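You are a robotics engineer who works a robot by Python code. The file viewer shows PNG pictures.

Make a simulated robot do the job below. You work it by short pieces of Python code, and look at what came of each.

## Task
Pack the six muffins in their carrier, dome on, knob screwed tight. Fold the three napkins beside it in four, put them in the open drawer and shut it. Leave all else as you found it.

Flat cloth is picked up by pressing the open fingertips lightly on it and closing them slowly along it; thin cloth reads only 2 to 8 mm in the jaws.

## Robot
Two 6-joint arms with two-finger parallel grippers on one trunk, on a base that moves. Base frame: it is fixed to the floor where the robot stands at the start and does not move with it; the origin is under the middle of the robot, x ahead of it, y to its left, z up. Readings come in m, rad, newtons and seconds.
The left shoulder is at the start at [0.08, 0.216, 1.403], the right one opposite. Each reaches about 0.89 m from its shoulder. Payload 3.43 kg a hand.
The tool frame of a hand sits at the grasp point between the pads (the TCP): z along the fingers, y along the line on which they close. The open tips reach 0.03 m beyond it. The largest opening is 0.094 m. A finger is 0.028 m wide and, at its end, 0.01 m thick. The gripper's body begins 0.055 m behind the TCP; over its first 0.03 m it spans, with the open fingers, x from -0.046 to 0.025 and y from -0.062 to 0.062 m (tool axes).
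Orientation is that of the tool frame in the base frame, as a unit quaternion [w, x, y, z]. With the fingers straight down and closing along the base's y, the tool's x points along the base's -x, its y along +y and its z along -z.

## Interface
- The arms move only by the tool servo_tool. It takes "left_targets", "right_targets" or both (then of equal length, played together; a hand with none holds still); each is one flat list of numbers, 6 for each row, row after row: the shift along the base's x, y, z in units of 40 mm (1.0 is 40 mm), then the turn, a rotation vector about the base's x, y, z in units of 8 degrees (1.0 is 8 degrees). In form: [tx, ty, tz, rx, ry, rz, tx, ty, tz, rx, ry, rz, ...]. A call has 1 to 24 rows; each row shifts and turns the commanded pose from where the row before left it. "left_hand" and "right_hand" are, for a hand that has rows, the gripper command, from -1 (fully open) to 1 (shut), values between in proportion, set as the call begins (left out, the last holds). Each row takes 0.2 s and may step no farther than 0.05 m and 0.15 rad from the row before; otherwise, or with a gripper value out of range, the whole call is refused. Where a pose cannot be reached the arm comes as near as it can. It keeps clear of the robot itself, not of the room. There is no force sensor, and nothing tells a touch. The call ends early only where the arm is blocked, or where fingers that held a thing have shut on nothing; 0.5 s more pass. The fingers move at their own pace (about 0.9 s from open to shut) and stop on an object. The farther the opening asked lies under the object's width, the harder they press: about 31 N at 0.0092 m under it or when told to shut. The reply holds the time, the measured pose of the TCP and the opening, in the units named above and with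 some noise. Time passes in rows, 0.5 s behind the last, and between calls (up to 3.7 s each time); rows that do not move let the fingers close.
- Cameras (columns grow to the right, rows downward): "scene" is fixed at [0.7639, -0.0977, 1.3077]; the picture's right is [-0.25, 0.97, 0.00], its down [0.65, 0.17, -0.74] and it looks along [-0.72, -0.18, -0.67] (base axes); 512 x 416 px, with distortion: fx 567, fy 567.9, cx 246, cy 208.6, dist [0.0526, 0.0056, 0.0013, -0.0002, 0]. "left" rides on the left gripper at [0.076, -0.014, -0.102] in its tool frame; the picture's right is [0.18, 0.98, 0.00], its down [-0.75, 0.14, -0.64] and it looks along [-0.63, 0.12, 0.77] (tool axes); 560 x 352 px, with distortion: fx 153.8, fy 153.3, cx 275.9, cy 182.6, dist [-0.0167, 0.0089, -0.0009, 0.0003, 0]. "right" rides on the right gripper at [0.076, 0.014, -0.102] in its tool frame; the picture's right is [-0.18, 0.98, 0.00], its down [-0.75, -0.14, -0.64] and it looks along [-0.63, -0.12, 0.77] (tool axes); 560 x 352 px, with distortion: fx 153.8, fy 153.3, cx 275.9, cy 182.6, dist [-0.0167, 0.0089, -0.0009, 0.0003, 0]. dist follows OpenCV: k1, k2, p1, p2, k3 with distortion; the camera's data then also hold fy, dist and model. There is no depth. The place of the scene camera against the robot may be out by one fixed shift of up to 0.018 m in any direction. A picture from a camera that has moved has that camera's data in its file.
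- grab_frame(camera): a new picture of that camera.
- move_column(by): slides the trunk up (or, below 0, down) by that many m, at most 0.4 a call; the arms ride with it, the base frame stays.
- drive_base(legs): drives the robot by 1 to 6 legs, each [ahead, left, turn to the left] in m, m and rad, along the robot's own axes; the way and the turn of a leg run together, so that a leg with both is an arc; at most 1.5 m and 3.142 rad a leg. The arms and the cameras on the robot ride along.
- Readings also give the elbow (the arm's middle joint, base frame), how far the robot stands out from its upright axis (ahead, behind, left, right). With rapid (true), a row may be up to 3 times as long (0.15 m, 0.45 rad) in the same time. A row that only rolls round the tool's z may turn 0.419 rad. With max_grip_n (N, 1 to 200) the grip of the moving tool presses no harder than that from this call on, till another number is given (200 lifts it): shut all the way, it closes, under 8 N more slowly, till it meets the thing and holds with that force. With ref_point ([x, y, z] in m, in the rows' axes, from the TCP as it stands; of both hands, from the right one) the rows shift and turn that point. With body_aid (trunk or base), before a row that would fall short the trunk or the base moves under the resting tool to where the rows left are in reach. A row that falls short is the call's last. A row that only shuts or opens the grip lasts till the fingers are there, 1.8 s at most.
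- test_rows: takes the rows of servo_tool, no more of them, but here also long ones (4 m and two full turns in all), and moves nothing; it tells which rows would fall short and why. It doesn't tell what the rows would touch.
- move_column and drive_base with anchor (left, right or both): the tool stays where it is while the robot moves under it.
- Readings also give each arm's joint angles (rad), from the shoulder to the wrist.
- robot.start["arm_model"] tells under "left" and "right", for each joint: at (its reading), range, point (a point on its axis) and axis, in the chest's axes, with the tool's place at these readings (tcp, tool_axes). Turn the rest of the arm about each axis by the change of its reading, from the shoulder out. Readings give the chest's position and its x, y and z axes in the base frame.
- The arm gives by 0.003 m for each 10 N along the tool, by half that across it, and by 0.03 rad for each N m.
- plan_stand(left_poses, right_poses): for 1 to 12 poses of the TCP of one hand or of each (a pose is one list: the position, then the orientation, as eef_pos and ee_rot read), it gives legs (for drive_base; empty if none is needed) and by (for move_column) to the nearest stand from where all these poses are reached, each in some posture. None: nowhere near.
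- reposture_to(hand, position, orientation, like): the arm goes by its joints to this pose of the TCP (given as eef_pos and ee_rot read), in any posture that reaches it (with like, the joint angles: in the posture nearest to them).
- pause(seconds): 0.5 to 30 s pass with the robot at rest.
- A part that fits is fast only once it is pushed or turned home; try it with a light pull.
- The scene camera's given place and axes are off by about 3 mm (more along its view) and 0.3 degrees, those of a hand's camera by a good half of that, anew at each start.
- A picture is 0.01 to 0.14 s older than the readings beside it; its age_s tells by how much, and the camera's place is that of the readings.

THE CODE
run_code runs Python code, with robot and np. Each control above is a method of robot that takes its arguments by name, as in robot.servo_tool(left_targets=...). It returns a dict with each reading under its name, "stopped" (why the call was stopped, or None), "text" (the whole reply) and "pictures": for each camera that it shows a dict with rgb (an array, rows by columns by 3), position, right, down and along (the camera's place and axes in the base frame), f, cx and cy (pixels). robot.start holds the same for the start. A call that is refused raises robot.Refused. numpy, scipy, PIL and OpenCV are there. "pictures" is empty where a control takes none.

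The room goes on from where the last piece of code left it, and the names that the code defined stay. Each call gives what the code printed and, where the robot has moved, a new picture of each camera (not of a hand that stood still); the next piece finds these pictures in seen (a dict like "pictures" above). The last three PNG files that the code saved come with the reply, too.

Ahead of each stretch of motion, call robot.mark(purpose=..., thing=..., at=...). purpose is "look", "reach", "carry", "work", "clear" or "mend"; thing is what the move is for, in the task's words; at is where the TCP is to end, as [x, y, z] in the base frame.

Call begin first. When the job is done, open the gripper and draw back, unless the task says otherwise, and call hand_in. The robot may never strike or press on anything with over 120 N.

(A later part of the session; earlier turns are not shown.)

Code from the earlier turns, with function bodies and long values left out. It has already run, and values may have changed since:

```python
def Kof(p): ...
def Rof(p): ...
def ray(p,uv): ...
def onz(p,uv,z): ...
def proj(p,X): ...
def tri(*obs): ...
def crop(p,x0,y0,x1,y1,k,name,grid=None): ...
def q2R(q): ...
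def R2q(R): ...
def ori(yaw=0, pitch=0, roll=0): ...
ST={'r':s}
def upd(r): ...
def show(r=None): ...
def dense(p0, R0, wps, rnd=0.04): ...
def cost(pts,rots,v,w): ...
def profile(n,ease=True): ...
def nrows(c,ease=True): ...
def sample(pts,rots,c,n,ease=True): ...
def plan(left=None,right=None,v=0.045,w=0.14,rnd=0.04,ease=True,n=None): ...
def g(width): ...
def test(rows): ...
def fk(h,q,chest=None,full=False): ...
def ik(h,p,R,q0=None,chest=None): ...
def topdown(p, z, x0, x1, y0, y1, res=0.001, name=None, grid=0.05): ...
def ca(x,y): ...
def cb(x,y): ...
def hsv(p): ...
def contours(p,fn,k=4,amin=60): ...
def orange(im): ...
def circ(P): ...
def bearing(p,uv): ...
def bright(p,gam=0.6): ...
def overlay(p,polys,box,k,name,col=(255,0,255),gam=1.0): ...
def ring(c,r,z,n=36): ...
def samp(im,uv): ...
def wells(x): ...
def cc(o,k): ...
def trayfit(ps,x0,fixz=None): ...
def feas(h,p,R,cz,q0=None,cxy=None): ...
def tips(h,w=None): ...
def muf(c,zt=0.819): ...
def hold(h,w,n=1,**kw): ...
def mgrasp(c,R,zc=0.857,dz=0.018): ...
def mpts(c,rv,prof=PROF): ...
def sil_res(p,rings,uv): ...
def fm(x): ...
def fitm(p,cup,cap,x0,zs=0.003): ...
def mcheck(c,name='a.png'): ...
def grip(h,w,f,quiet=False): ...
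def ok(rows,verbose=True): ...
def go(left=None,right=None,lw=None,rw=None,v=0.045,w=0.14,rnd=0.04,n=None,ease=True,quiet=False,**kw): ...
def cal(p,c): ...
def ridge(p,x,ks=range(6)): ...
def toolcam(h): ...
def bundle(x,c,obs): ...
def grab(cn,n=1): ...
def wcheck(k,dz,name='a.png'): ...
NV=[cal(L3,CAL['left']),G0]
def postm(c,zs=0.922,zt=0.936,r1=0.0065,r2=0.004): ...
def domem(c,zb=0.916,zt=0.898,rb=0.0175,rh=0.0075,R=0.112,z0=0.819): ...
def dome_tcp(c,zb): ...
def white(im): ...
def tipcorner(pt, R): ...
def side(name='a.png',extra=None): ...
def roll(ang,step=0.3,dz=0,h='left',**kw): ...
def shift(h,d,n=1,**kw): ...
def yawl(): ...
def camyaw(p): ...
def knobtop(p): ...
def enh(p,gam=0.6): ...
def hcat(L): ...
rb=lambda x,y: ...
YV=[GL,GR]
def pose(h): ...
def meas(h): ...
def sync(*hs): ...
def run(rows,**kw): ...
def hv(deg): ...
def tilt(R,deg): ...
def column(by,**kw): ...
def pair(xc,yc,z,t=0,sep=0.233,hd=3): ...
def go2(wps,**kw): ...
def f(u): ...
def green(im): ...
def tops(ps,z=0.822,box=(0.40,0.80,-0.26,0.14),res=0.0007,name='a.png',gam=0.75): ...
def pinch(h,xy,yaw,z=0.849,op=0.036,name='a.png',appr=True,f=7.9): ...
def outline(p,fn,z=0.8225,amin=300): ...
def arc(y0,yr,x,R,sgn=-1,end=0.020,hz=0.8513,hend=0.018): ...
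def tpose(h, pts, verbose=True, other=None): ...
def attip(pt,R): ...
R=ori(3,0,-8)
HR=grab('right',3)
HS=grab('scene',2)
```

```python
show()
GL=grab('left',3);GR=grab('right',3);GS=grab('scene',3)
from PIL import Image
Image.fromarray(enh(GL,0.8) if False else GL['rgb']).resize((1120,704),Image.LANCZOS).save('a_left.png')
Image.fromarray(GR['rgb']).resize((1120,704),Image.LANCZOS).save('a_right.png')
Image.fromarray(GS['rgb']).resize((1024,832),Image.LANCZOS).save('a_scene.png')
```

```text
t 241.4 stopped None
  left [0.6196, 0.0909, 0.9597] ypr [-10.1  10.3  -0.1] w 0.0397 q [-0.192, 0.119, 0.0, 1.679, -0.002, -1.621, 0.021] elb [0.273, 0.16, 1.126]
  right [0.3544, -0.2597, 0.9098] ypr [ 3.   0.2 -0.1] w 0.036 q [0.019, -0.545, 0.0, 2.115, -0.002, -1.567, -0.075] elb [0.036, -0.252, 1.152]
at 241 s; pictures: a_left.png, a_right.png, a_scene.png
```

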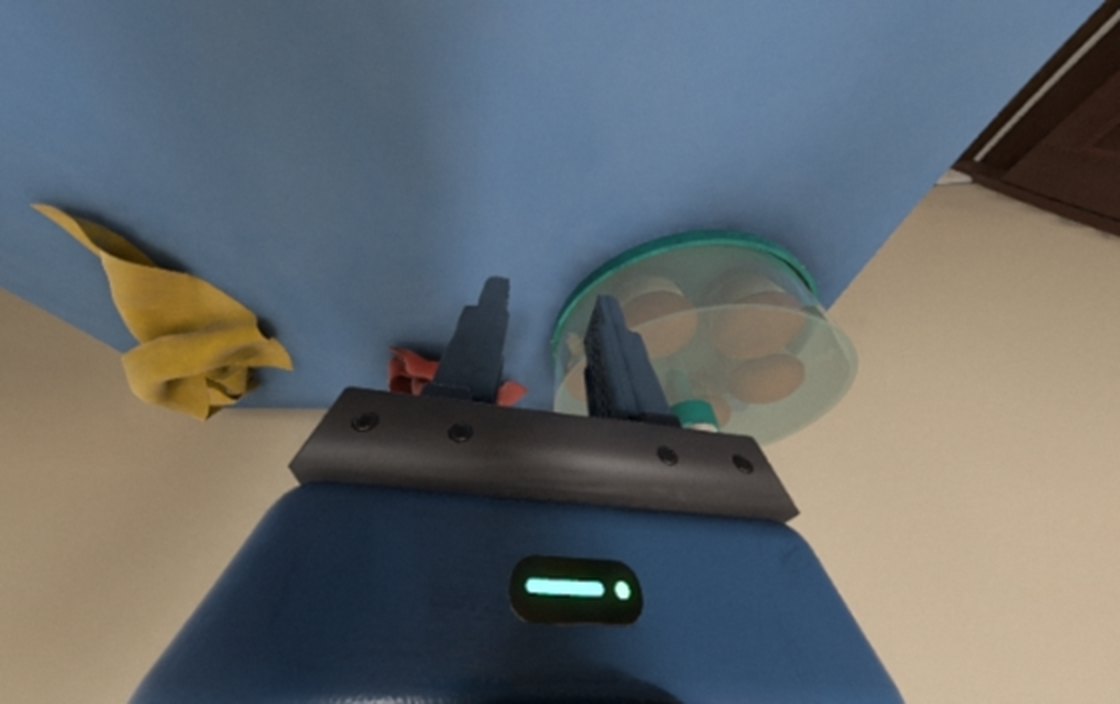

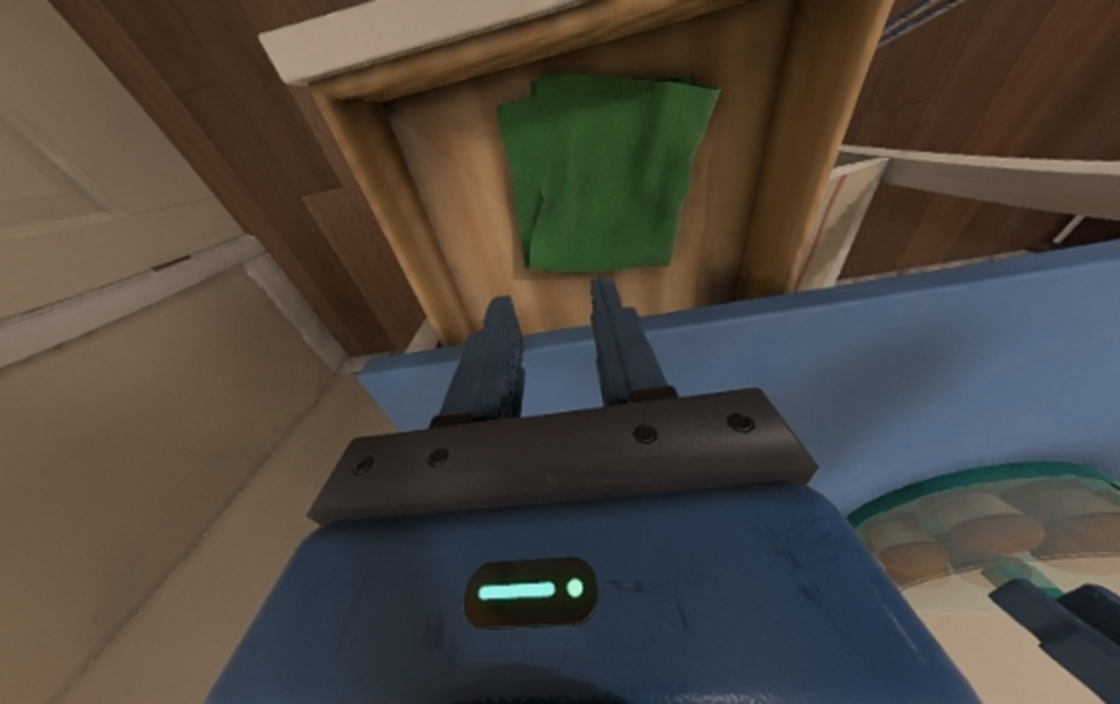

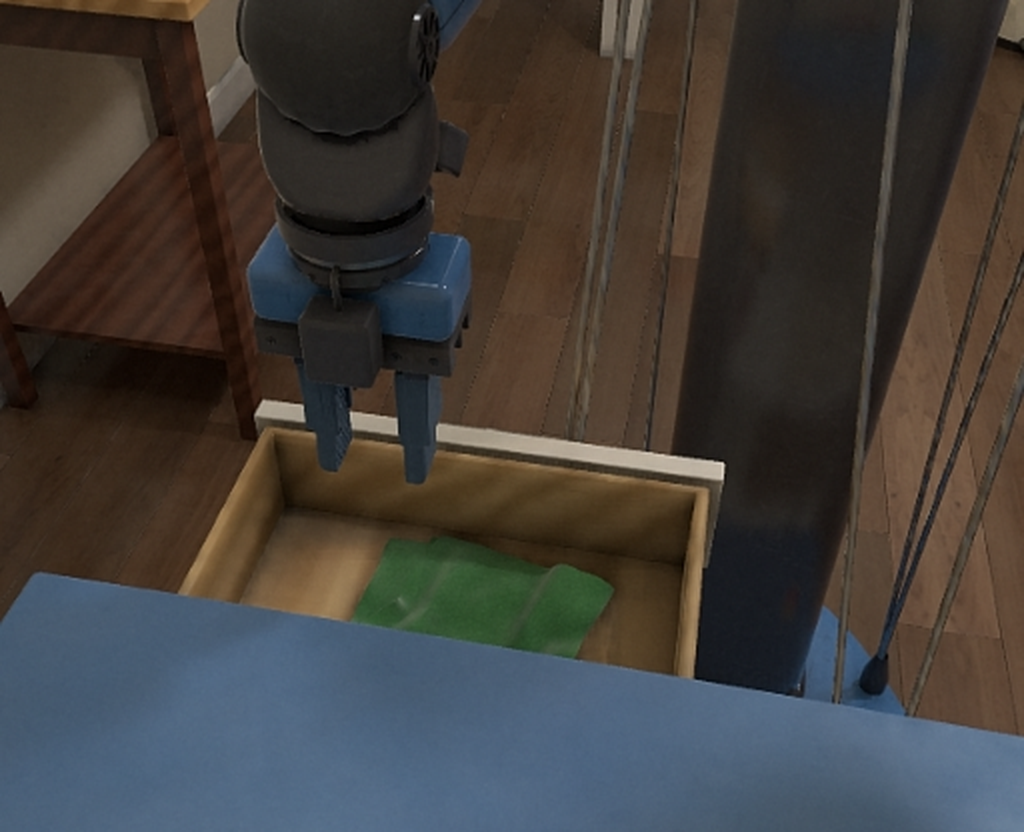

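```python
GR=grab('right',6);GS=grab('scene',6)
tops([GR,GS],z=0.722,box=(0.23,0.44,-0.34,-0.10),res=0.0003,name='a.png',gam=0.6)
```

```text
at 241 s; pictures: a.png
```

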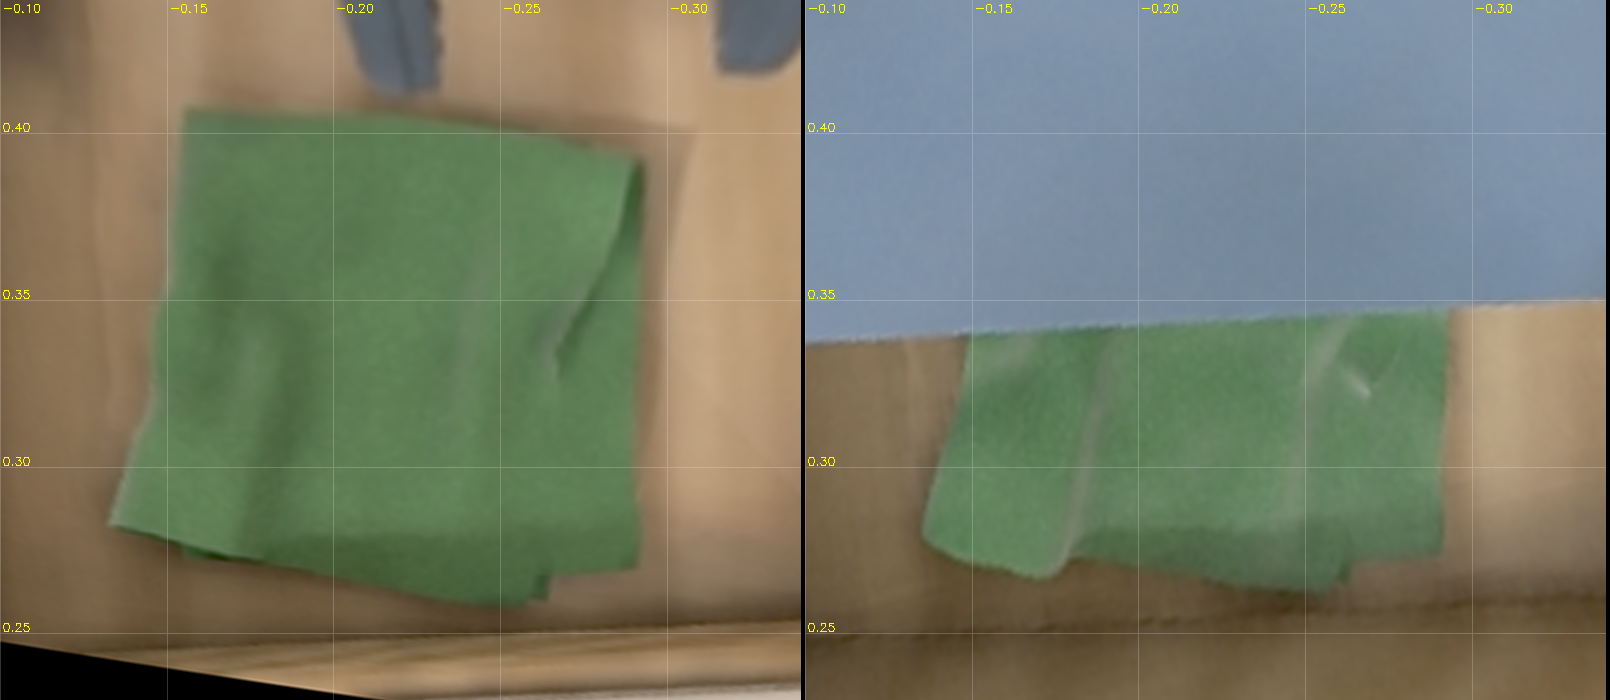

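```python
def yellow(im):
    h=hsv(im); return (h[...,0]>15)&(h[...,0]<32)&(h[...,1]>130)
GL=grab('left',8)
views=[GL]+list(YV)+list(NV)
print(len(views))
for v_ in views: print(np.round(v_['position'],3), np.round(proj(v_,np.array([[0.74,-0.27,0.83]]))[0]), np.round(proj(v_,np.array([[0.82,-0.02,0.83]]))[0]))
ims=[topdown(enh(p,0.7),0.824,0.58,0.93,-0.42,-0.12,0.0006) for p in views]
Image.fromarray(hcat(ims[:3])).save('a.png')
if len(ims)>3: Image.fromarray(hcat(ims[3:6])).save('b.png')
crop(enh(GL,0.7),5,90,165,220,8,'c.png',grid=20);
```

```text
9
[0.527 0.095 1.047] 99.0 230.0
[ 0.514 -0.072  1.034] 98.0 241.0
[ 0.614 -0.302  1.033] 167.0 187.0
[0.436 0.025 1.188] 156.0 250.0
[ 0.651 -0.106  0.977] 174.0 388.0
[ 0.667 -0.113  0.93 ] 148.0 415.0
[0.65  0.115 0.937] -13100.0 136.0
[ 0.683 -0.033  0.985] 1569418.0 150.0
[0.827 0.245 1.065] 443.0 411.0
at 241 s; pictures: a.png, b.png, c.png
```

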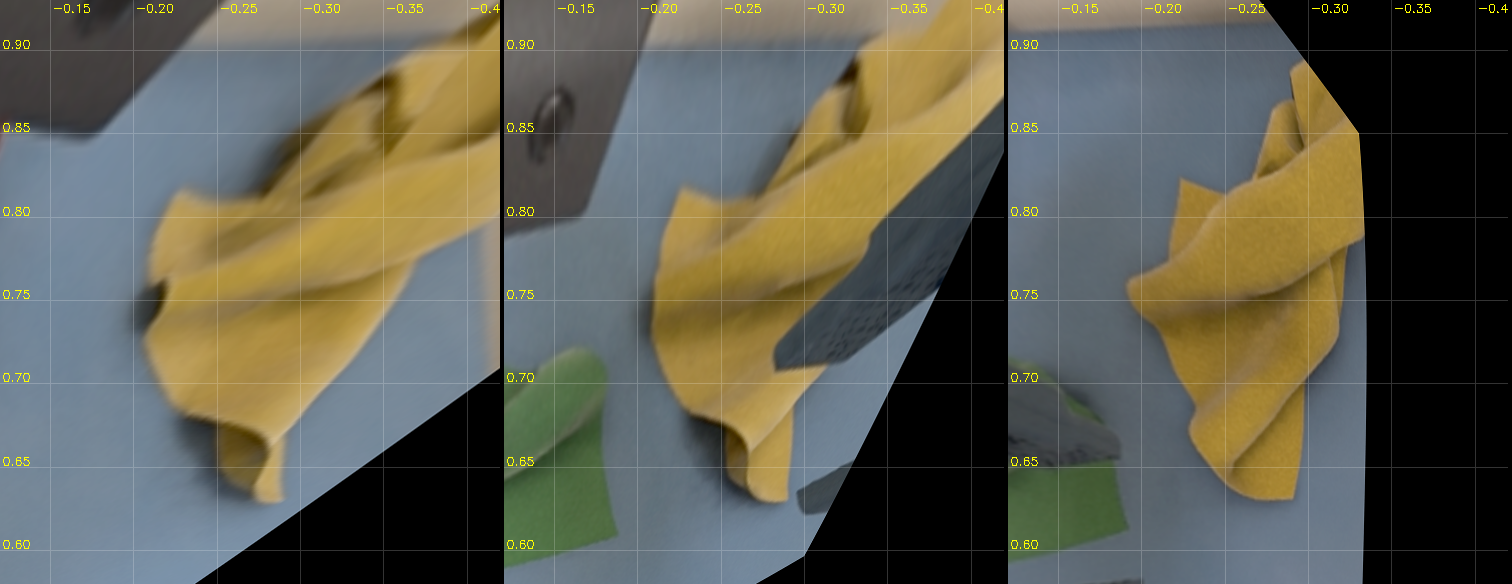

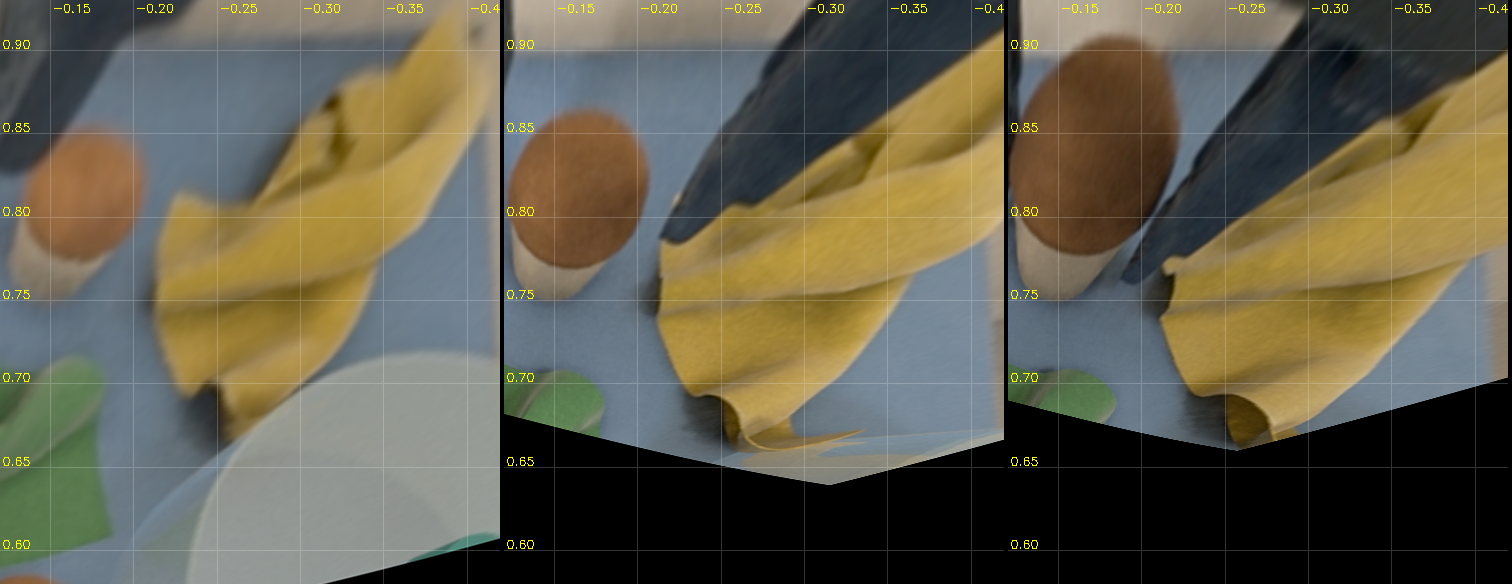

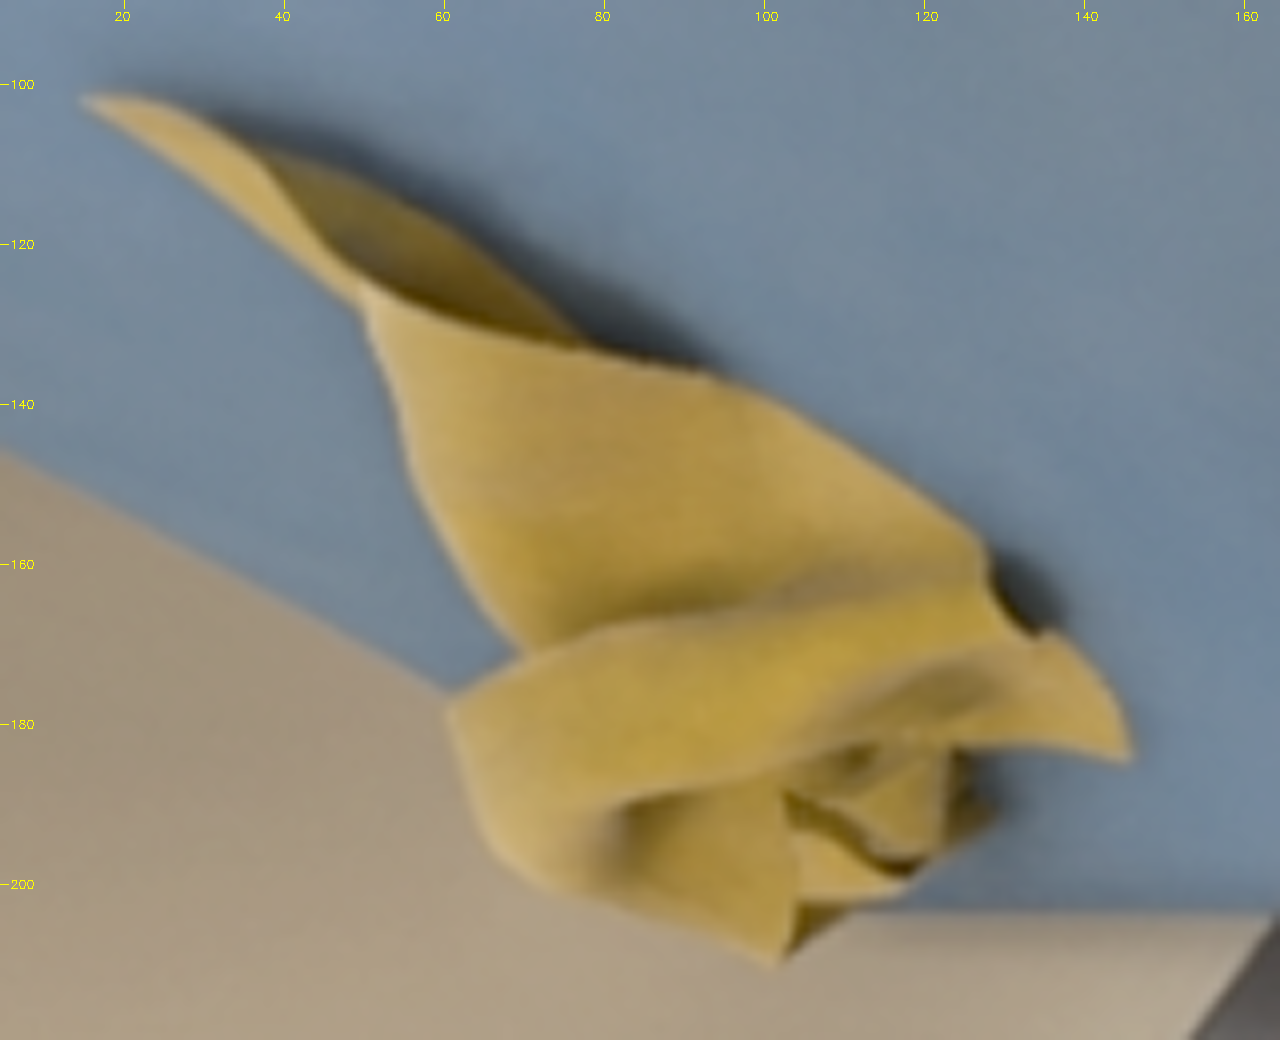

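```python
for j in robot.start['arm_model']['left']['joints'] if 'joints' in robot.start['arm_model']['left'] else robot.start['arm_model']['left'].items(): print(j)
for yaw in (90,-90):
    for p_ in (0,):
        print(yaw); tpose('left',[([0.63,-0.1,0.93],ori(yaw/2,0)),([0.641,-0.28,0.849],ori(yaw,p_))])
```

```text
('at', [-0.65031, 0.09966, 0.0, 1.74882, 0.00035, -1.84935, 0.65066])
('range', [[-1.8675, 1.8675], [-1.15192, 2.16421], [0.0, 0.0], [0.03491, 2.56563], [-2.86234, 2.86234], [-2.00713, 2.00713], [-3.00197, 3.00197]])
('point', [[0.0798, 0.2157, 0.1021], [0.0798, 0.2157, 0.0002], [0.0884, 0.2092, -0.108], [0.1379, 0.1716, -0.3567], [0.2237, 0.1063, -0.3645], [0.389, -0.0194, -0.3052], [0.389, -0.0194, -0.3752]])
('axis', [[-0.0001, 0.0001, 1.0], [-0.6054, -0.7959, 0.0], [0.0, 0.0, 0.0], [-0.6054, -0.7959, 0.0], [-0.7654, 0.5822, -0.2744], [-0.6055, -0.7959, 0.0003], [0.0008, -0.0001, 1.0]])
('slides', [False, False, False, False, False, False, False])
('tcp', [0.3888, -0.0194, -0.5102])
('tool_axes', [[-1.0, -0.0003, 0.0008], [-0.0003, 1.0, 0.0001], [-0.0008, 0.0001, -1.0]])
90
left hand would fall short: row 2 (row 2: the arm is stretched; short by 0.108 m and 0.419 rad; the last pose is in reach with the trunk moved by -0.2 m; with body_aid the robot looks for a place from which the rows are in reach)
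-90
left hand would fall short: row 2 (row 2: the arm is stretched; short by 0.107 m and 0.419 rad; the last pose is in reach with the trunk moved by -0.2 m; with body_aid the robot looks for a place from which the rows are in reach)
at 241 s; pictures: scene
```

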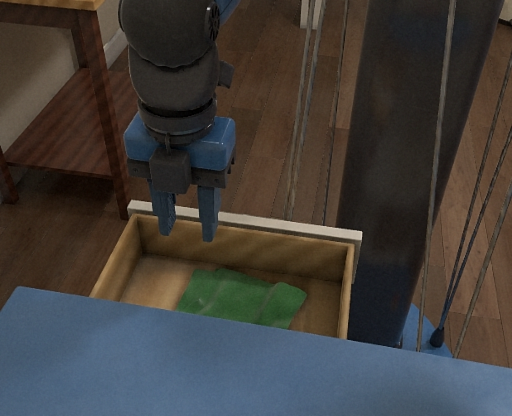

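```python
def maxr(h,cz,z=0.849,lean=0):
    sh=np.array([0.193,0.176 if h=='left' else -0.256])
    lo,hi=0.3,0.85
    for i in range(8):
        m=(lo+hi)/2; e,q=feas(h,[sh[0]+m,sh[1],z],ori(0,lean),cz)
        if e<0.0005 and q[3]>0.1: lo=m
        else: hi=m
    return lo
for cz in (1.48,1.45,1.42,1.39,1.36,1.33): print(cz,[round(maxr('right',cz,lean=l),3) for l in (0,5,10,15,20)])
print(ST['r']['chest position'])
for cz in (1.48,1.45,1.42,1.39):
    for t_ in (26,35,45):
        a,b=pair(0.485,-0.065,1.10,t_)
        print(cz,t_,[round(feas(h,*x,cz,q0=q0)[0],4) for h,x,q0 in (('left',a,[-0.3,0,0,1.7,0,-1.7,1.3]),('right',b,[0.3,0,0,1.7,0,-1.7,-1.3]))])
```

```text
1.48 [0.534, 0.551, 0.569, 0.581, 0.594]
1.45 [0.558, 0.575, 0.59, 0.605, 0.618]
1.42 [0.577, 0.594, 0.612, 0.627, 0.639]
1.39 [0.594, 0.612, 0.629, 0.644, 0.659]
1.36 [0.612, 0.629, 0.646, 0.661, 0.674]
1.33 [0.624, 0.644, 0.659, 0.676, 0.689]
[0.1132, -0.0397, 1.4812]
1.48 26 [np.float64(0.0), np.float64(0.0)]
1.48 35 [np.float64(0.0), np.float64(0.0)]
1.48 45 [np.float64(0.0), np.float64(0.0)]
1.45 26 [np.float64(0.0), np.float64(0.0)]
1.45 35 [np.float64(0.0), np.float64(0.0006)]
1.45 45 [np.float64(0.0), np.float64(0.001)]
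1.42 26 [np.float64(0.0111), np.float64(0.0093)]
1.42 35 [np.float64(0.0081), np.float64(0.0194)]
1.42 45 [np.float64(0.0098), np.float64(0.0228)]
1.39 26 [np.float64(0.033), np.float64(0.0332)]
1.39 35 [np.float64(0.0231), np.float64(0.0353)]
1.39 45 [np.float64(0.0279), np.float64(0.0426)]
at 241 s; pictures: none, as the robot has not moved
```

```python
def chk(h,p,R,cz,q0=None):
    e,q=feas(h,p,R,cz,q0=q0); return round(float(e),4),np.round(q[[0,1,3,4,5,6]],2).tolist()
qL=[-0.8,0.7,0,0.6,0,-1.3,-2.3]
for cz in (1.36,1.33,1.30,1.27):
    for p_ in (0,-5,-10):
        print(cz,p_,chk('left',[0.641,-0.288,0.849],ori(90,p_),cz,qL), chk('left',[0.641,-0.295,0.89],ori(90,p_),cz,qL))
print('after pull')
for cz in (1.33,1.30,1.27):
    for t_ in (0,10,20):
        print(cz,t_,chk('left',[0.60,-0.02,0.875],tilt(ori(-43),t_),cz),chk('left',[0.62,-0.15,0.92],tilt(ori(20),t_),cz),'R',chk('right',[0.77,-0.20,0.849],ori(140),cz,[0,0.7,0,0.6,0,-1.3,-2.3]))
```

```text
1.36 0 (0.19, [-1.02, 1.0, 0.03, -0.53, -0.89, -3.0]) (0.1963, [-1.03, 1.06, 0.03, -0.49, -0.98, -3.0])
1.36 -5 (0.1882, [-1.01, 0.99, 0.03, -0.54, -0.8, -3.0]) (0.1953, [-1.02, 1.05, 0.03, -0.5, -0.9, -3.0])
1.36 -10 (0.1868, [-0.99, 0.97, 0.03, -0.55, -0.71, -3.0]) (0.1949, [-1.01, 1.04, 0.03, -0.5, -0.8, -3.0])
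1.33 0 (0.1953, [-1.02, 1.04, 0.03, -0.5, -0.96, -3.0]) (0.2019, [-1.03, 1.11, 0.03, -0.46, -1.05, -3.0])
1.33 -5 (0.1944, [-1.01, 1.03, 0.03, -0.51, -0.87, -3.0]) (0.2017, [-1.02, 1.1, 0.03, -0.47, -0.97, -3.0])
1.33 -10 (0.1939, [-1.0, 1.02, 0.03, -0.52, -0.78, -3.0]) (0.2021, [-1.01, 1.09, 0.03, -0.47, -0.88, -3.0])
1.3 0 (0.2011, [-1.03, 1.09, 0.03, -0.48, -1.03, -3.0]) (0.2077, [-1.03, 1.16, 0.03, -0.44, -1.12, -3.0])
1.3 -5 (0.201, [-1.02, 1.08, 0.03, -0.48, -0.94, -3.0]) (0.2082, [-1.03, 1.15, 0.03, -0.44, -1.04, -3.0])
1.3 -10 (0.2014, [-1.01, 1.07, 0.03, -0.49, -0.85, -3.0]) (0.2093, [-1.02, 1.14, 0.03, -0.45, -0.95, -3.0])
1.27 0 (0.2072, [-1.03, 1.14, 0.03, -0.45, -1.1, -3.0]) (0.2134, [-1.03, 1.21, 0.03, -0.41, -1.19, -3.0])
1.27 -5 (0.2077, [-1.02, 1.13, 0.03, -0.45, -1.02, -3.0]) (0.2145, [-1.03, 1.2, 0.03, -0.41, -1.11, -3.0])
1.27 -10 (0.2088, [-1.01, 1.12, 0.03, -0.46, -0.93, -3.0]) (0.2162, [-1.02, 1.19, 0.03, -0.42, -1.03, -3.0])
after pull
1.33 0 (0.0, [-0.45, 0.3, 1.65, -0.0, -1.95, -0.3]) (0.0, [-0.65, 0.57, 1.36, -0.0, -1.94, 1.0]) R (0.0, [-0.1, 0.7, 0.92, 0.0, -1.62, -2.35])
1.33 10 (0.0, [-0.49, 0.22, 1.76, -0.08, -1.83, -0.29]) (0.0, [-0.69, 0.49, 1.49, -0.12, -1.85, 1.0]) R (0.0, [-0.1, 0.7, 0.92, 0.0, -1.62, -2.35])
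1.33 20 (0.0, [-0.53, 0.13, 1.85, -0.17, -1.67, -0.27]) (0.0, [-0.74, 0.41, 1.59, -0.24, -1.74, 1.02]) R (0.0, [-0.1, 0.7, 0.92, 0.0, -1.62, -2.35])
1.3 0 (0.0085, [-0.45, 0.32, 1.7, -0.0, -2.01, -0.3]) (0.0023, [-0.65, 0.6, 1.41, -0.0, -2.01, 1.0]) R (0.0, [-0.1, 0.69, 1.02, 0.0, -1.71, -2.35])
1.3 10 (0.0, [-0.49, 0.24, 1.83, -0.09, -1.91, -0.3]) (0.0, [-0.69, 0.52, 1.54, -0.12, -1.93, 0.99]) R (0.0, [-0.1, 0.69, 1.02, 0.0, -1.71, -2.35])
1.3 20 (0.0, [-0.53, 0.16, 1.91, -0.18, -1.76, -0.28]) (0.0, [-0.74, 0.44, 1.64, -0.24, -1.82, 1.0]) R (0.0, [-0.1, 0.69, 1.02, 0.0, -1.71, -2.35])
1.27 0 (0.0298, [-0.45, 0.33, 1.74, -0.0, -2.01, -0.3]) (0.0222, [-0.65, 0.63, 1.41, -0.0, -2.01, 1.0]) R (0.0, [-0.1, 0.7, 1.1, 0.0, -1.8, -2.35])
1.27 10 (0.0, [-0.49, 0.28, 1.88, -0.09, -2.0, -0.31]) (0.0, [-0.69, 0.55, 1.59, -0.12, -2.0, 0.98]) R (0.0, [-0.1, 0.7, 1.1, 0.0, -1.8, -2.35])
1.27 20 (0.0, [-0.53, 0.19, 1.97, -0.18, -1.85, -0.3]) (0.0, [-0.74, 0.48, 1.69, -0.25, -1.89, 0.98]) R (0.0, [-0.1, 0.7, 1.1, 0.0, -1.8, -2.35])
at 241 s; pictures: none, as the robot has not moved
```

```python
qL=[-0.8,0.7,0,0.6,0,-1.3,2.3]
for cz in (1.36,1.33,1.30,1.27):
    for p_ in (0,-5,-10):
        print(cz,p_,chk('left',[0.641,-0.288,0.849],ori(90,p_),cz,qL), chk('left',[0.641,-0.295,0.89],ori(90,p_),cz,qL))
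print(chk('right',[0.77,-0.20,0.849],ori(140),1.30,[0,0.7,0,0.6,0,-1.3,2.3]))
print(ST['r']['text'][-900:])
```

```text
1.36 0 (0.0255, [-0.8, 1.02, 0.22, -0.0, -1.19, 2.37]) (0.0152, [-0.81, 1.08, 0.22, -0.0, -1.27, 2.38])
1.36 -5 (0.0162, [-0.78, 1.01, 0.22, 0.07, -1.14, 2.33]) (0.0055, [-0.79, 1.07, 0.22, 0.06, -1.22, 2.34])
1.36 -10 (0.0076, [-0.76, 1.0, 0.22, 0.14, -1.09, 2.28]) (0.0, [-0.77, 0.96, 0.44, 0.13, -1.28, 2.31])
1.33 0 (0.0149, [-0.8, 1.06, 0.22, -0.0, -1.25, 2.37]) (0.0061, [-0.81, 1.12, 0.22, -0.0, -1.33, 2.38])
1.33 -5 (0.0053, [-0.78, 1.05, 0.22, 0.07, -1.2, 2.33]) (0.0, [-0.79, 1.01, 0.45, 0.06, -1.39, 2.35])
1.33 -10 (0.0, [-0.76, 0.94, 0.44, 0.13, -1.26, 2.3]) (0.0, [-0.77, 0.91, 0.64, 0.13, -1.43, 2.33])
1.3 0 (0.0053, [-0.8, 1.1, 0.22, -0.0, -1.31, 2.37]) (0.0, [-0.81, 1.08, 0.39, -0.0, -1.47, 2.38])
1.3 -5 (0.0, [-0.78, 0.98, 0.47, 0.06, -1.39, 2.34]) (0.0, [-0.79, 0.96, 0.63, 0.06, -1.53, 2.36])
1.3 -10 (0.0, [-0.76, 0.88, 0.65, 0.13, -1.42, 2.32]) (0.0, [-0.77, 0.89, 0.77, 0.12, -1.54, 2.35])
1.27 0 (0.0, [-0.8, 1.05, 0.43, -0.0, -1.48, 2.37]) (0.0, [-0.81, 1.04, 0.57, -0.0, -1.61, 2.38])
1.27 -5 (0.0, [-0.78, 0.94, 0.65, 0.06, -1.52, 2.35]) (0.0, [-0.79, 0.96, 0.74, 0.06, -1.63, 2.37])
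1.27 -10 (0.0, [-0.76, 0.87, 0.78, 0.13, -1.52, 2.34]) (0.0, [-0.77, 0.89, 0.86, 0.12, -1.63, 2.36])
(0.2103, [0.15, 1.06, 0.03, 0.47, -1.09, 3.0])
time_s: 241.4
left_eef_pos: [0.6196, 0.0909, 0.9597]
left_ee_rot: [0.089, 0.088, 0.992, -0.009]
left_width: 0.0397
left_joint angles: [-0.192, 0.119, 0.0, 1.679, -0.002, -1.621, 0.021]
left_elbow: [0.273, 0.16, 1.126]
right_eef_pos: [0.3544, -0.2597, 0.9098]
right_ee_rot: [0.002, -0.026, 1.0, -0.001]
right_width: 0.036
right_joint angles: [0.019, -0.545, 0.0, 2.115, -0.002, -1.567, -0.075]
right_elbow: [0.036, -0.252, 1.152]
right joints allow a turn about the tool's z of: [2.967, -2.793]
trunk travel left (down, up): [-0.812, 0.028]
robot x, y, heading: [0.1133, -0.0414, -0.001]
stands out: [0.54, 0.39, 0.35, 0.35]
chest position: [0.1132, -0.0397, 1.4812]
chest axes: [[1.0, -0.0047, -0.0001], [0.0047, 1.0, -0.0001], [0.0001, 0.0001, 1.0]]
at 241 s; pictures: none, as the robot has not moved
```

```python
L=[([0.615,-0.10,1.00],ori(42,0)),([0.641,-0.290,1.085],ori(90,0))]
Rw=[([0.38,-0.28,0.99],ori(20,8)),([0.46,-0.34,1.10],tilt(ori(60,0),24))]
rows=plan(left=L,right=Rw,v=0.045); print(len(rows['left']),ok(rows))
if ok(rows):
    robot.mark(purpose='reach',thing='yellow napkin, near corner',at=[0.641,-0.286,0.849])
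    go(left=L,right=Rw,lw=0.034,v=0.045,quiet=True)
    show()
    P0=grab('left',4);P1=grab('right',4)
    Image.fromarray(hcat([topdown(enh(p,0.7),0.824,0.56,0.93,-0.42,-0.12,0.0006) for p in (P0,P1)])).save('a.png')
```

```text
14 True
t 244.7 stopped None
  left [0.6411, -0.2897, 1.0852] ypr [89.7 -0.   0.2] w 0.0335 q [-0.799, 1.012, 0.0, 0.581, 0.003, -1.595, 2.37] elb [0.421, -0.06, 1.321]
  right [0.4603, -0.3399, 1.0996] ypr [ 62.   11.8 -21.1] w 0.036 q [0.421, -0.302, 0.0, 2.524, 0.175, -1.831, -1.393] elb [0.126, -0.226, 1.124]
at 245 s; pictures: scene, right, left, a.png
```

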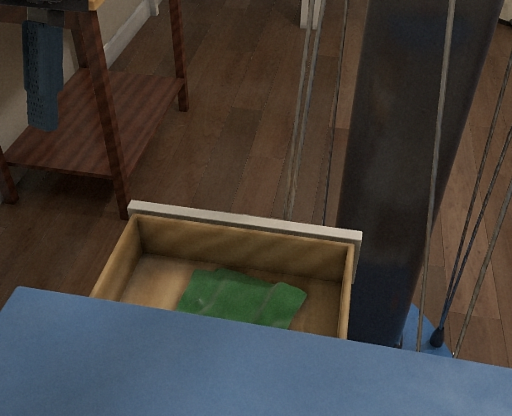

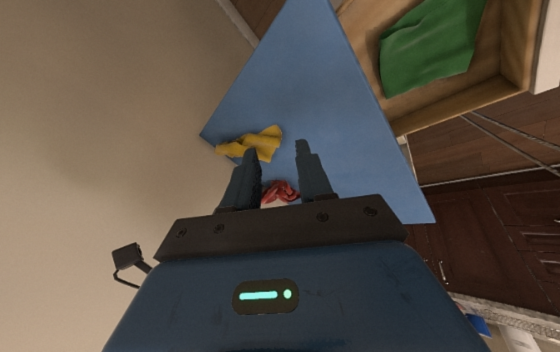

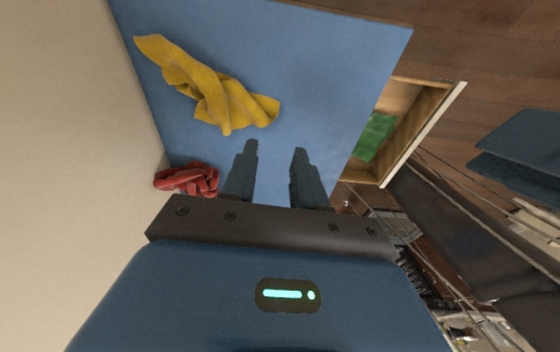

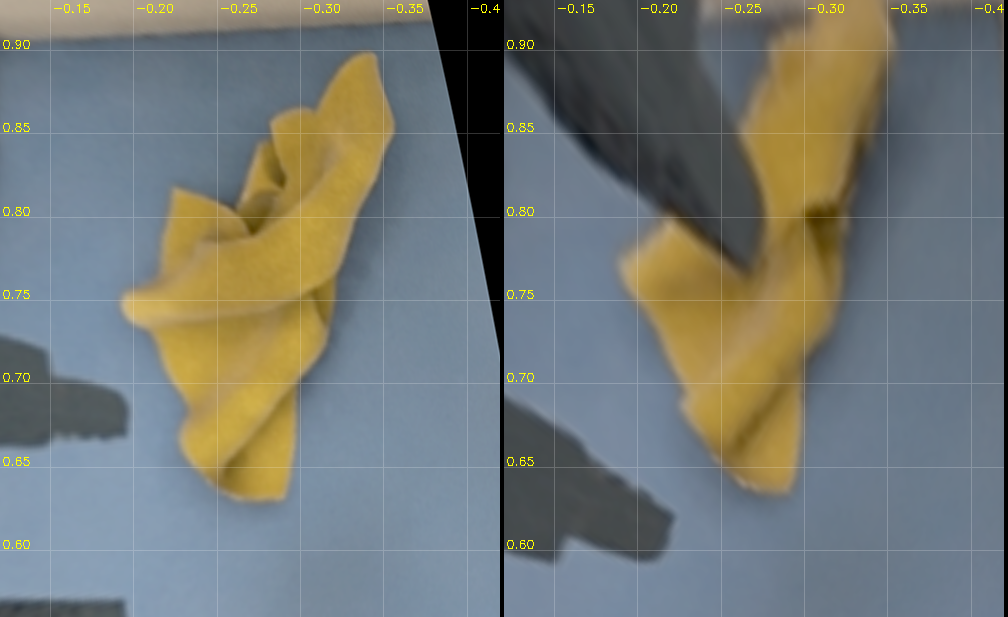

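```python
RV=[grab('left',8),grab('right',8)]
column(-0.205); show()
P0=grab('left',4)
Image.fromarray(hcat([topdown(enh(p,0.7),0.822,0.59,0.75,-0.34,-0.20,0.00025,grid=0.02) for p in (P0,RV[0])])).save('a.png')
crop(enh(RV[0],0.6),140,145,240,210,12,'b.png',grid=10);
```

```text
t 247.7 stopped None
  left [0.6407, -0.2898, 0.8811] ypr [89.6 -0.1  0.2] w 0.0335 q [-0.799, 1.011, 0.0, 0.588, 0.003, -1.599, 2.368] elb [0.421, -0.06, 1.115]
  right [0.4602, -0.34, 0.8948] ypr [ 62.1  11.8 -21.1] w 0.036 q [0.422, -0.3, 0.0, 2.524, 0.175, -1.834, -1.393] elb [0.127, -0.226, 0.919]
at 248 s; pictures: scene, right, left, a.png, b.png
```

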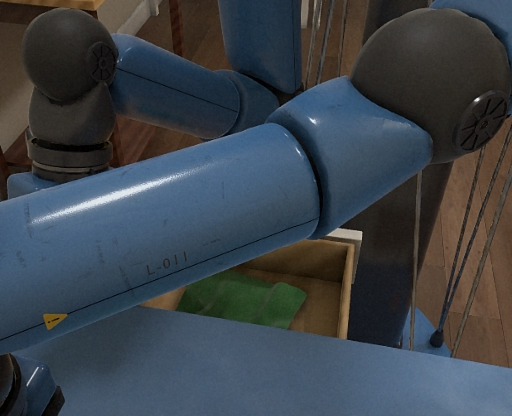

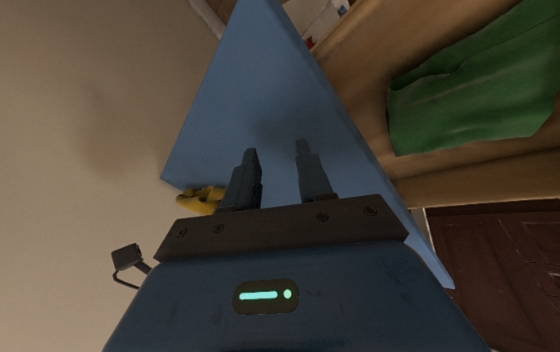

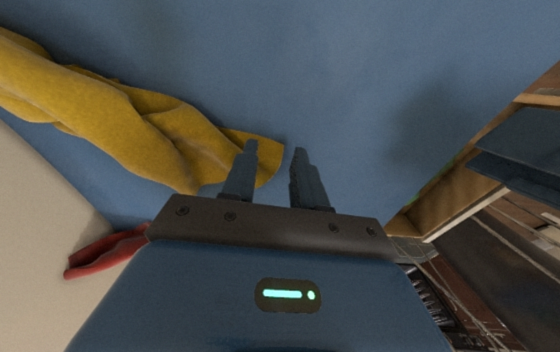

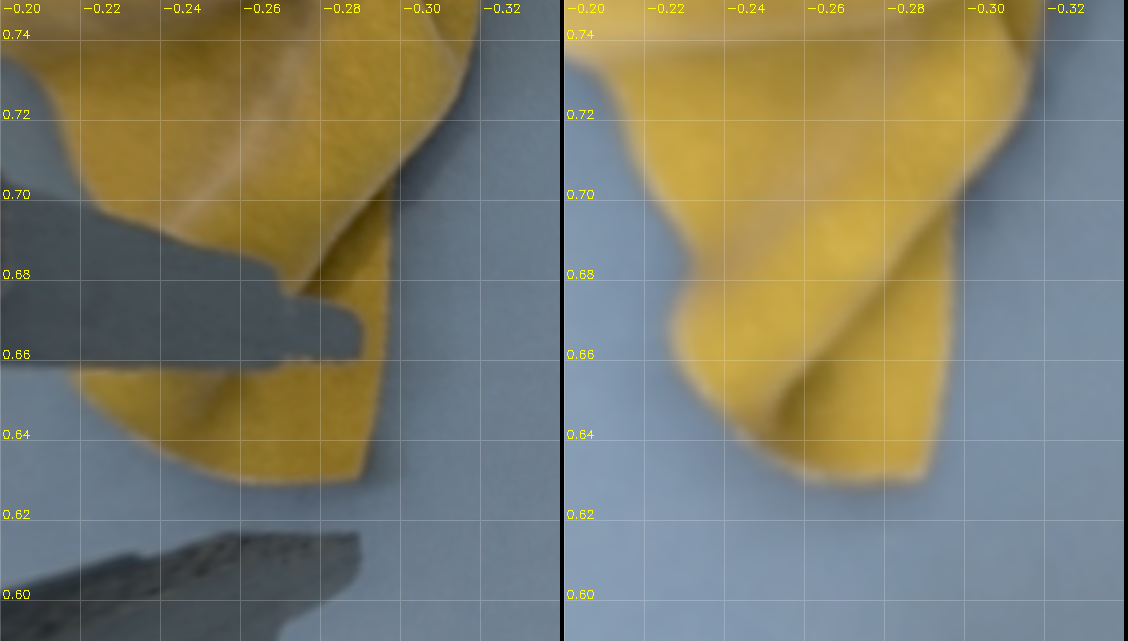

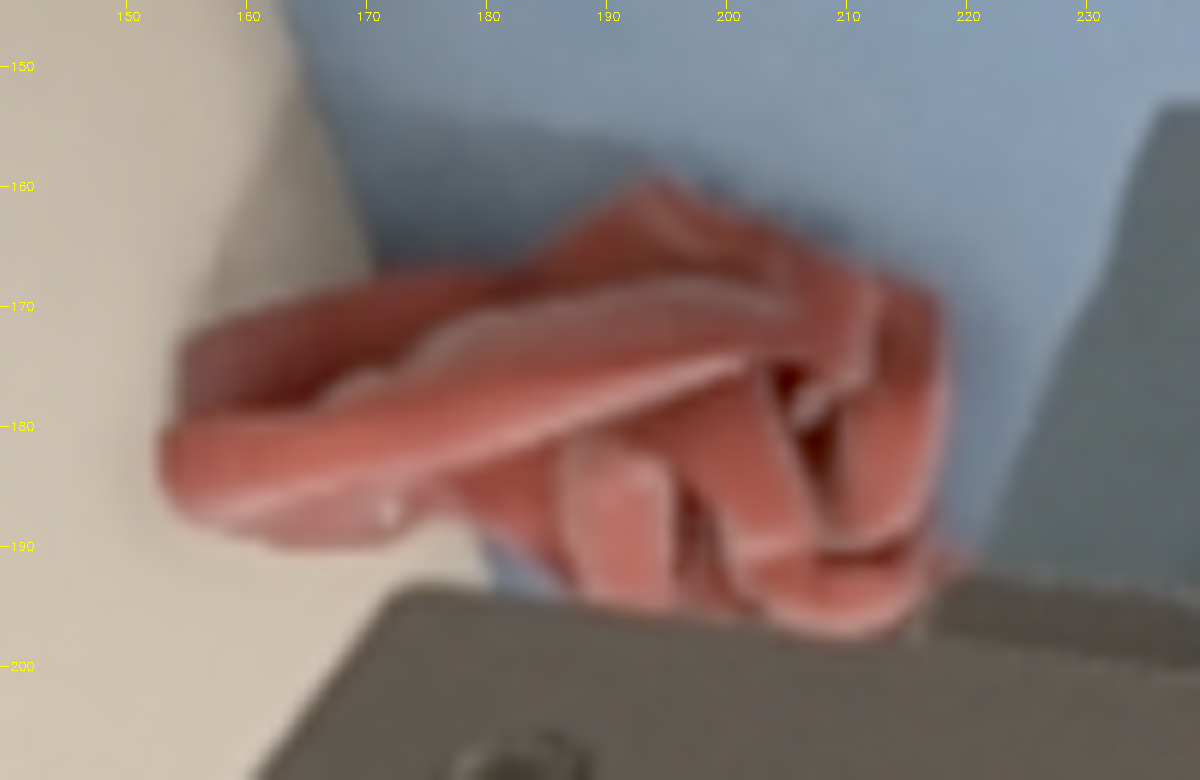

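```python
R_=ori(88,0)
go(left=[([0.643,-0.289,0.859],R_),([0.643,-0.281,0.855],R_)],v=0.02,rnd=0.005,quiet=True)
r=pinch('left',[0.643,-0.280],88,appr=False)
```

```text
left off command by [-0.0001  0.0014  0.0003]
left off command by [0.     0.0004 0.0018]
left off command by [0.0003 0.0003 0.0018]
contact z 0.8508 width 0.0019
at 252 s; pictures: scene, left, a.png
```

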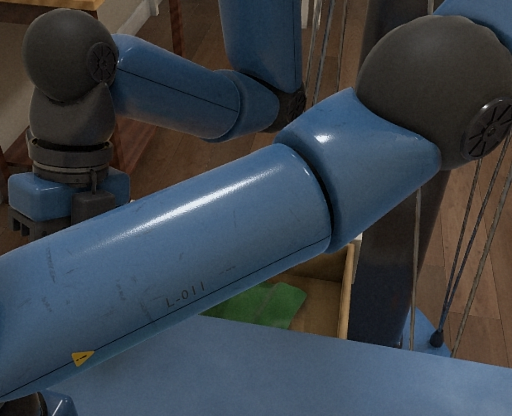

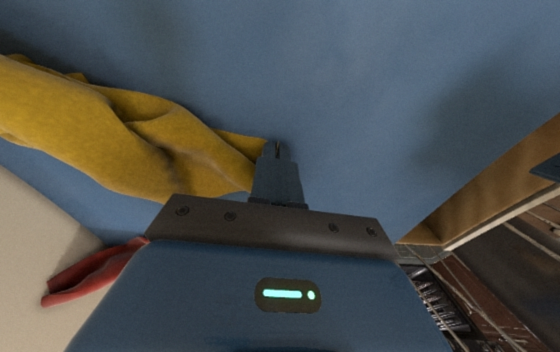

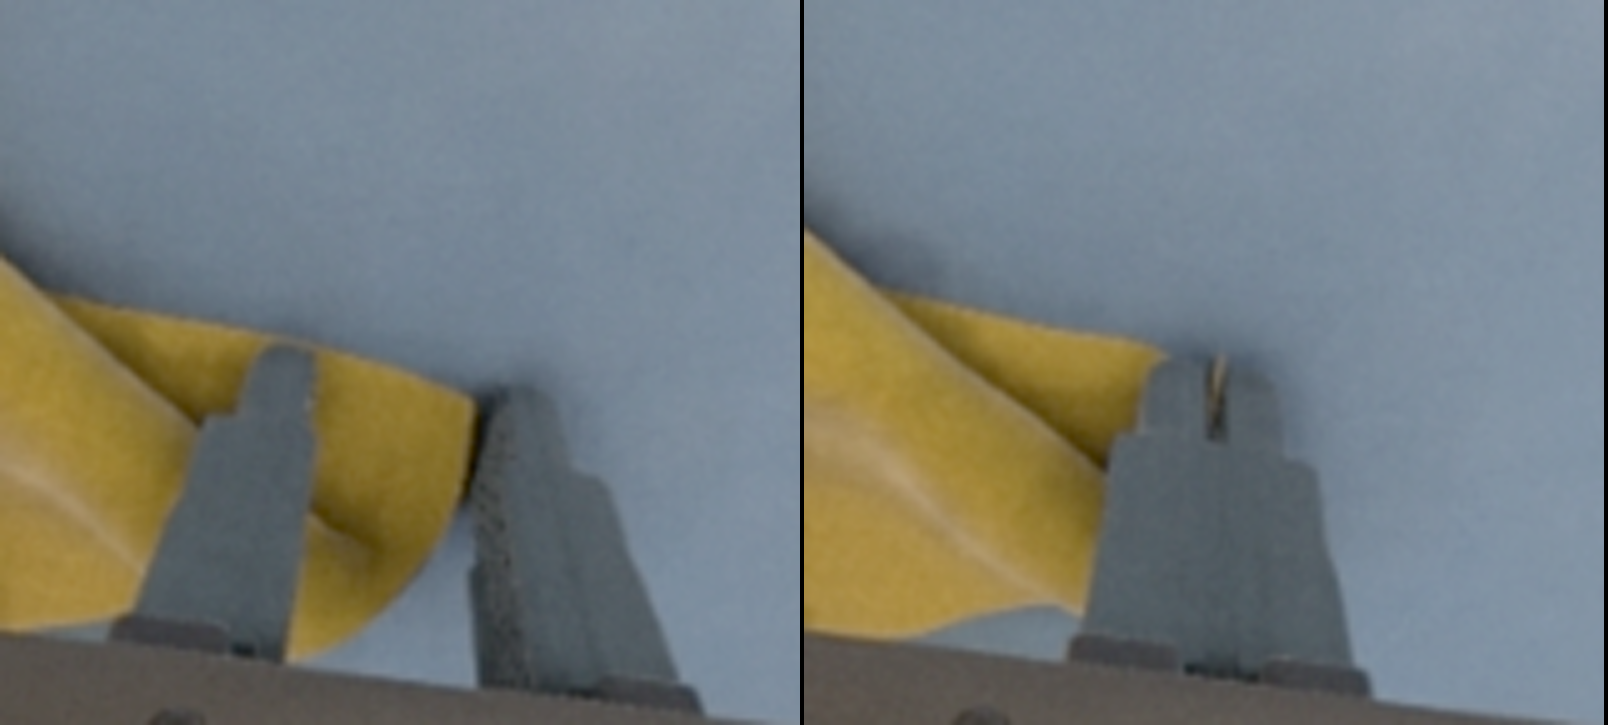

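```python
L=[([0.636,-0.262,0.885],ori(75,0)),([0.615,-0.16,0.905],tilt(ori(15,0),12)),([0.585,-0.05,0.885],ori(-36,20))]
rows=plan(left=L,v=0.03,w=0.14); print(len(rows['left']),ok(rows))
robot.mark(purpose='work',thing='yellow napkin: straighten its edge',at=[0.585,-0.05,0.885])
go(left=L,lw=0,max_grip_n=200,v=0.03,quiet=True); show()
P0=grab('left',6);P1=grab('right',6)
Image.fromarray(hcat([topdown(enh(p,0.7),0.824,0.54,0.93,-0.38,0.0,0.0006) for p in (P0,P1)])).save('a.png')
```

```text
17 True
t 255.6 stopped None
  left [0.5843, -0.0497, 0.8853] ypr [-36.5  20.4   0.2] w 0.0019 q [-0.499, 0.173, 0.0, 2.012, 0.044, -1.831, -0.113] elb [0.28, 0.128, 0.925]
  right [0.4602, -0.3398, 0.8943] ypr [ 62.1  11.8 -21.1] w 0.036 q [0.422, -0.302, 0.0, 2.522, 0.175, -1.833, -1.393] elb [0.126, -0.226, 0.919]
at 256 s; pictures: scene, left, a.png
```

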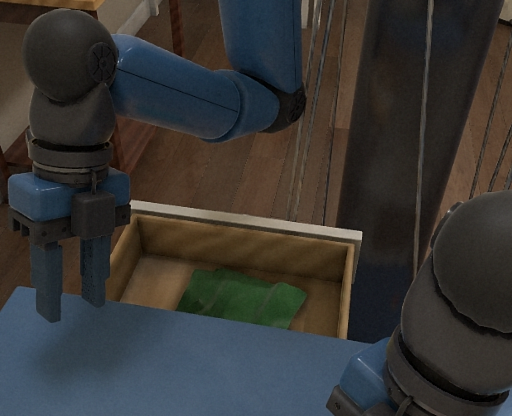

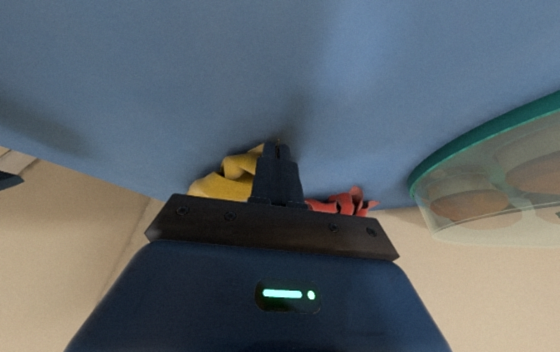

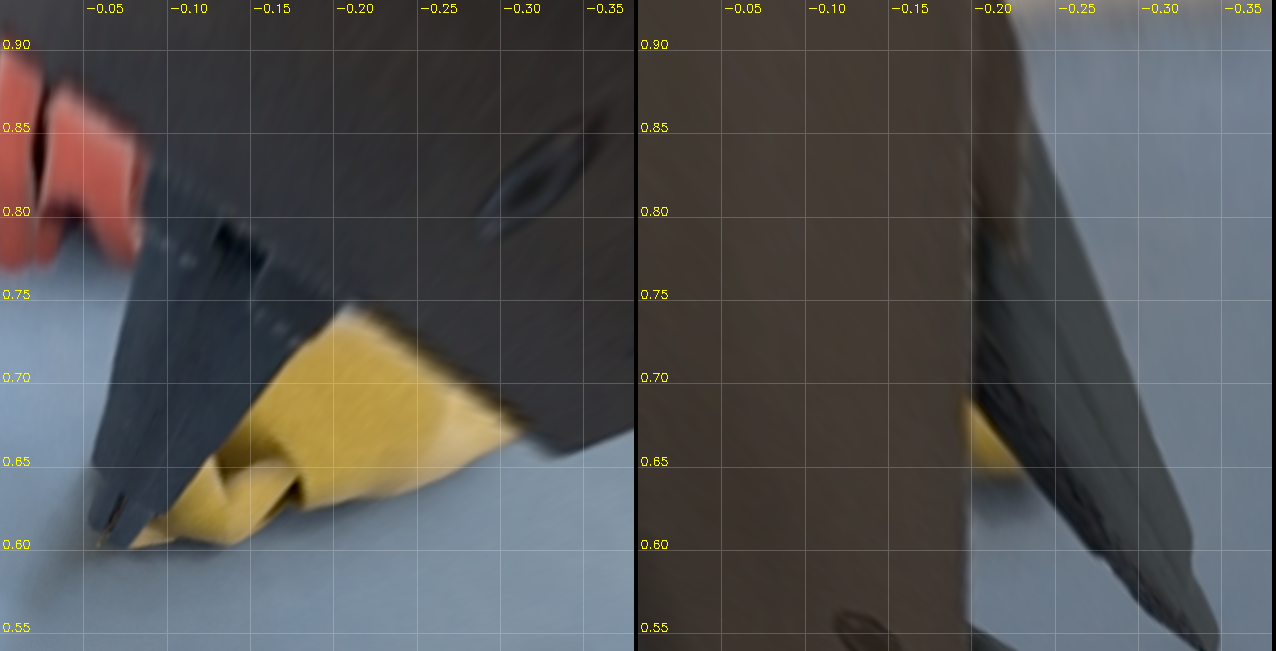

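```python
for t_ in (10,15,20,25):
    print(t_,chk('right',[0.73,-0.235,0.95],tilt(ori(130),t_),1.276,[0,0.7,0,0.6,0,-1.3,-2.3]),chk('right',[0.56,-0.31,0.94],tilt(ori(85),t_+10),1.276))
Rw=[([0.56,-0.31,0.94],tilt(ori(85),30)),([0.73,-0.235,0.95],tilt(ori(130),15))]
rows=plan(right=Rw,v=0.045); print(len(rows['right']),ok(rows))
```

```text
10 (0.0088, [-0.04, 0.56, 1.64, -0.01, -2.01, -2.23]) (0.0135, [0.18, 0.04, 2.34, 0.07, -2.01, -1.62])
15 (0.0, [-0.04, 0.52, 1.72, -0.01, -1.98, -2.23]) (0.0, [0.19, 0.02, 2.38, 0.09, -1.98, -1.62])
20 (0.0, [-0.04, 0.47, 1.78, -0.02, -1.91, -2.23]) (0.0, [0.2, -0.03, 2.42, 0.11, -1.87, -1.63])
25 (0.0, [-0.04, 0.42, 1.84, -0.02, -1.83, -2.23]) (0.0, [0.22, -0.09, 2.44, 0.13, -1.75, -1.64])
11 True
at 256 s; pictures: scene
```

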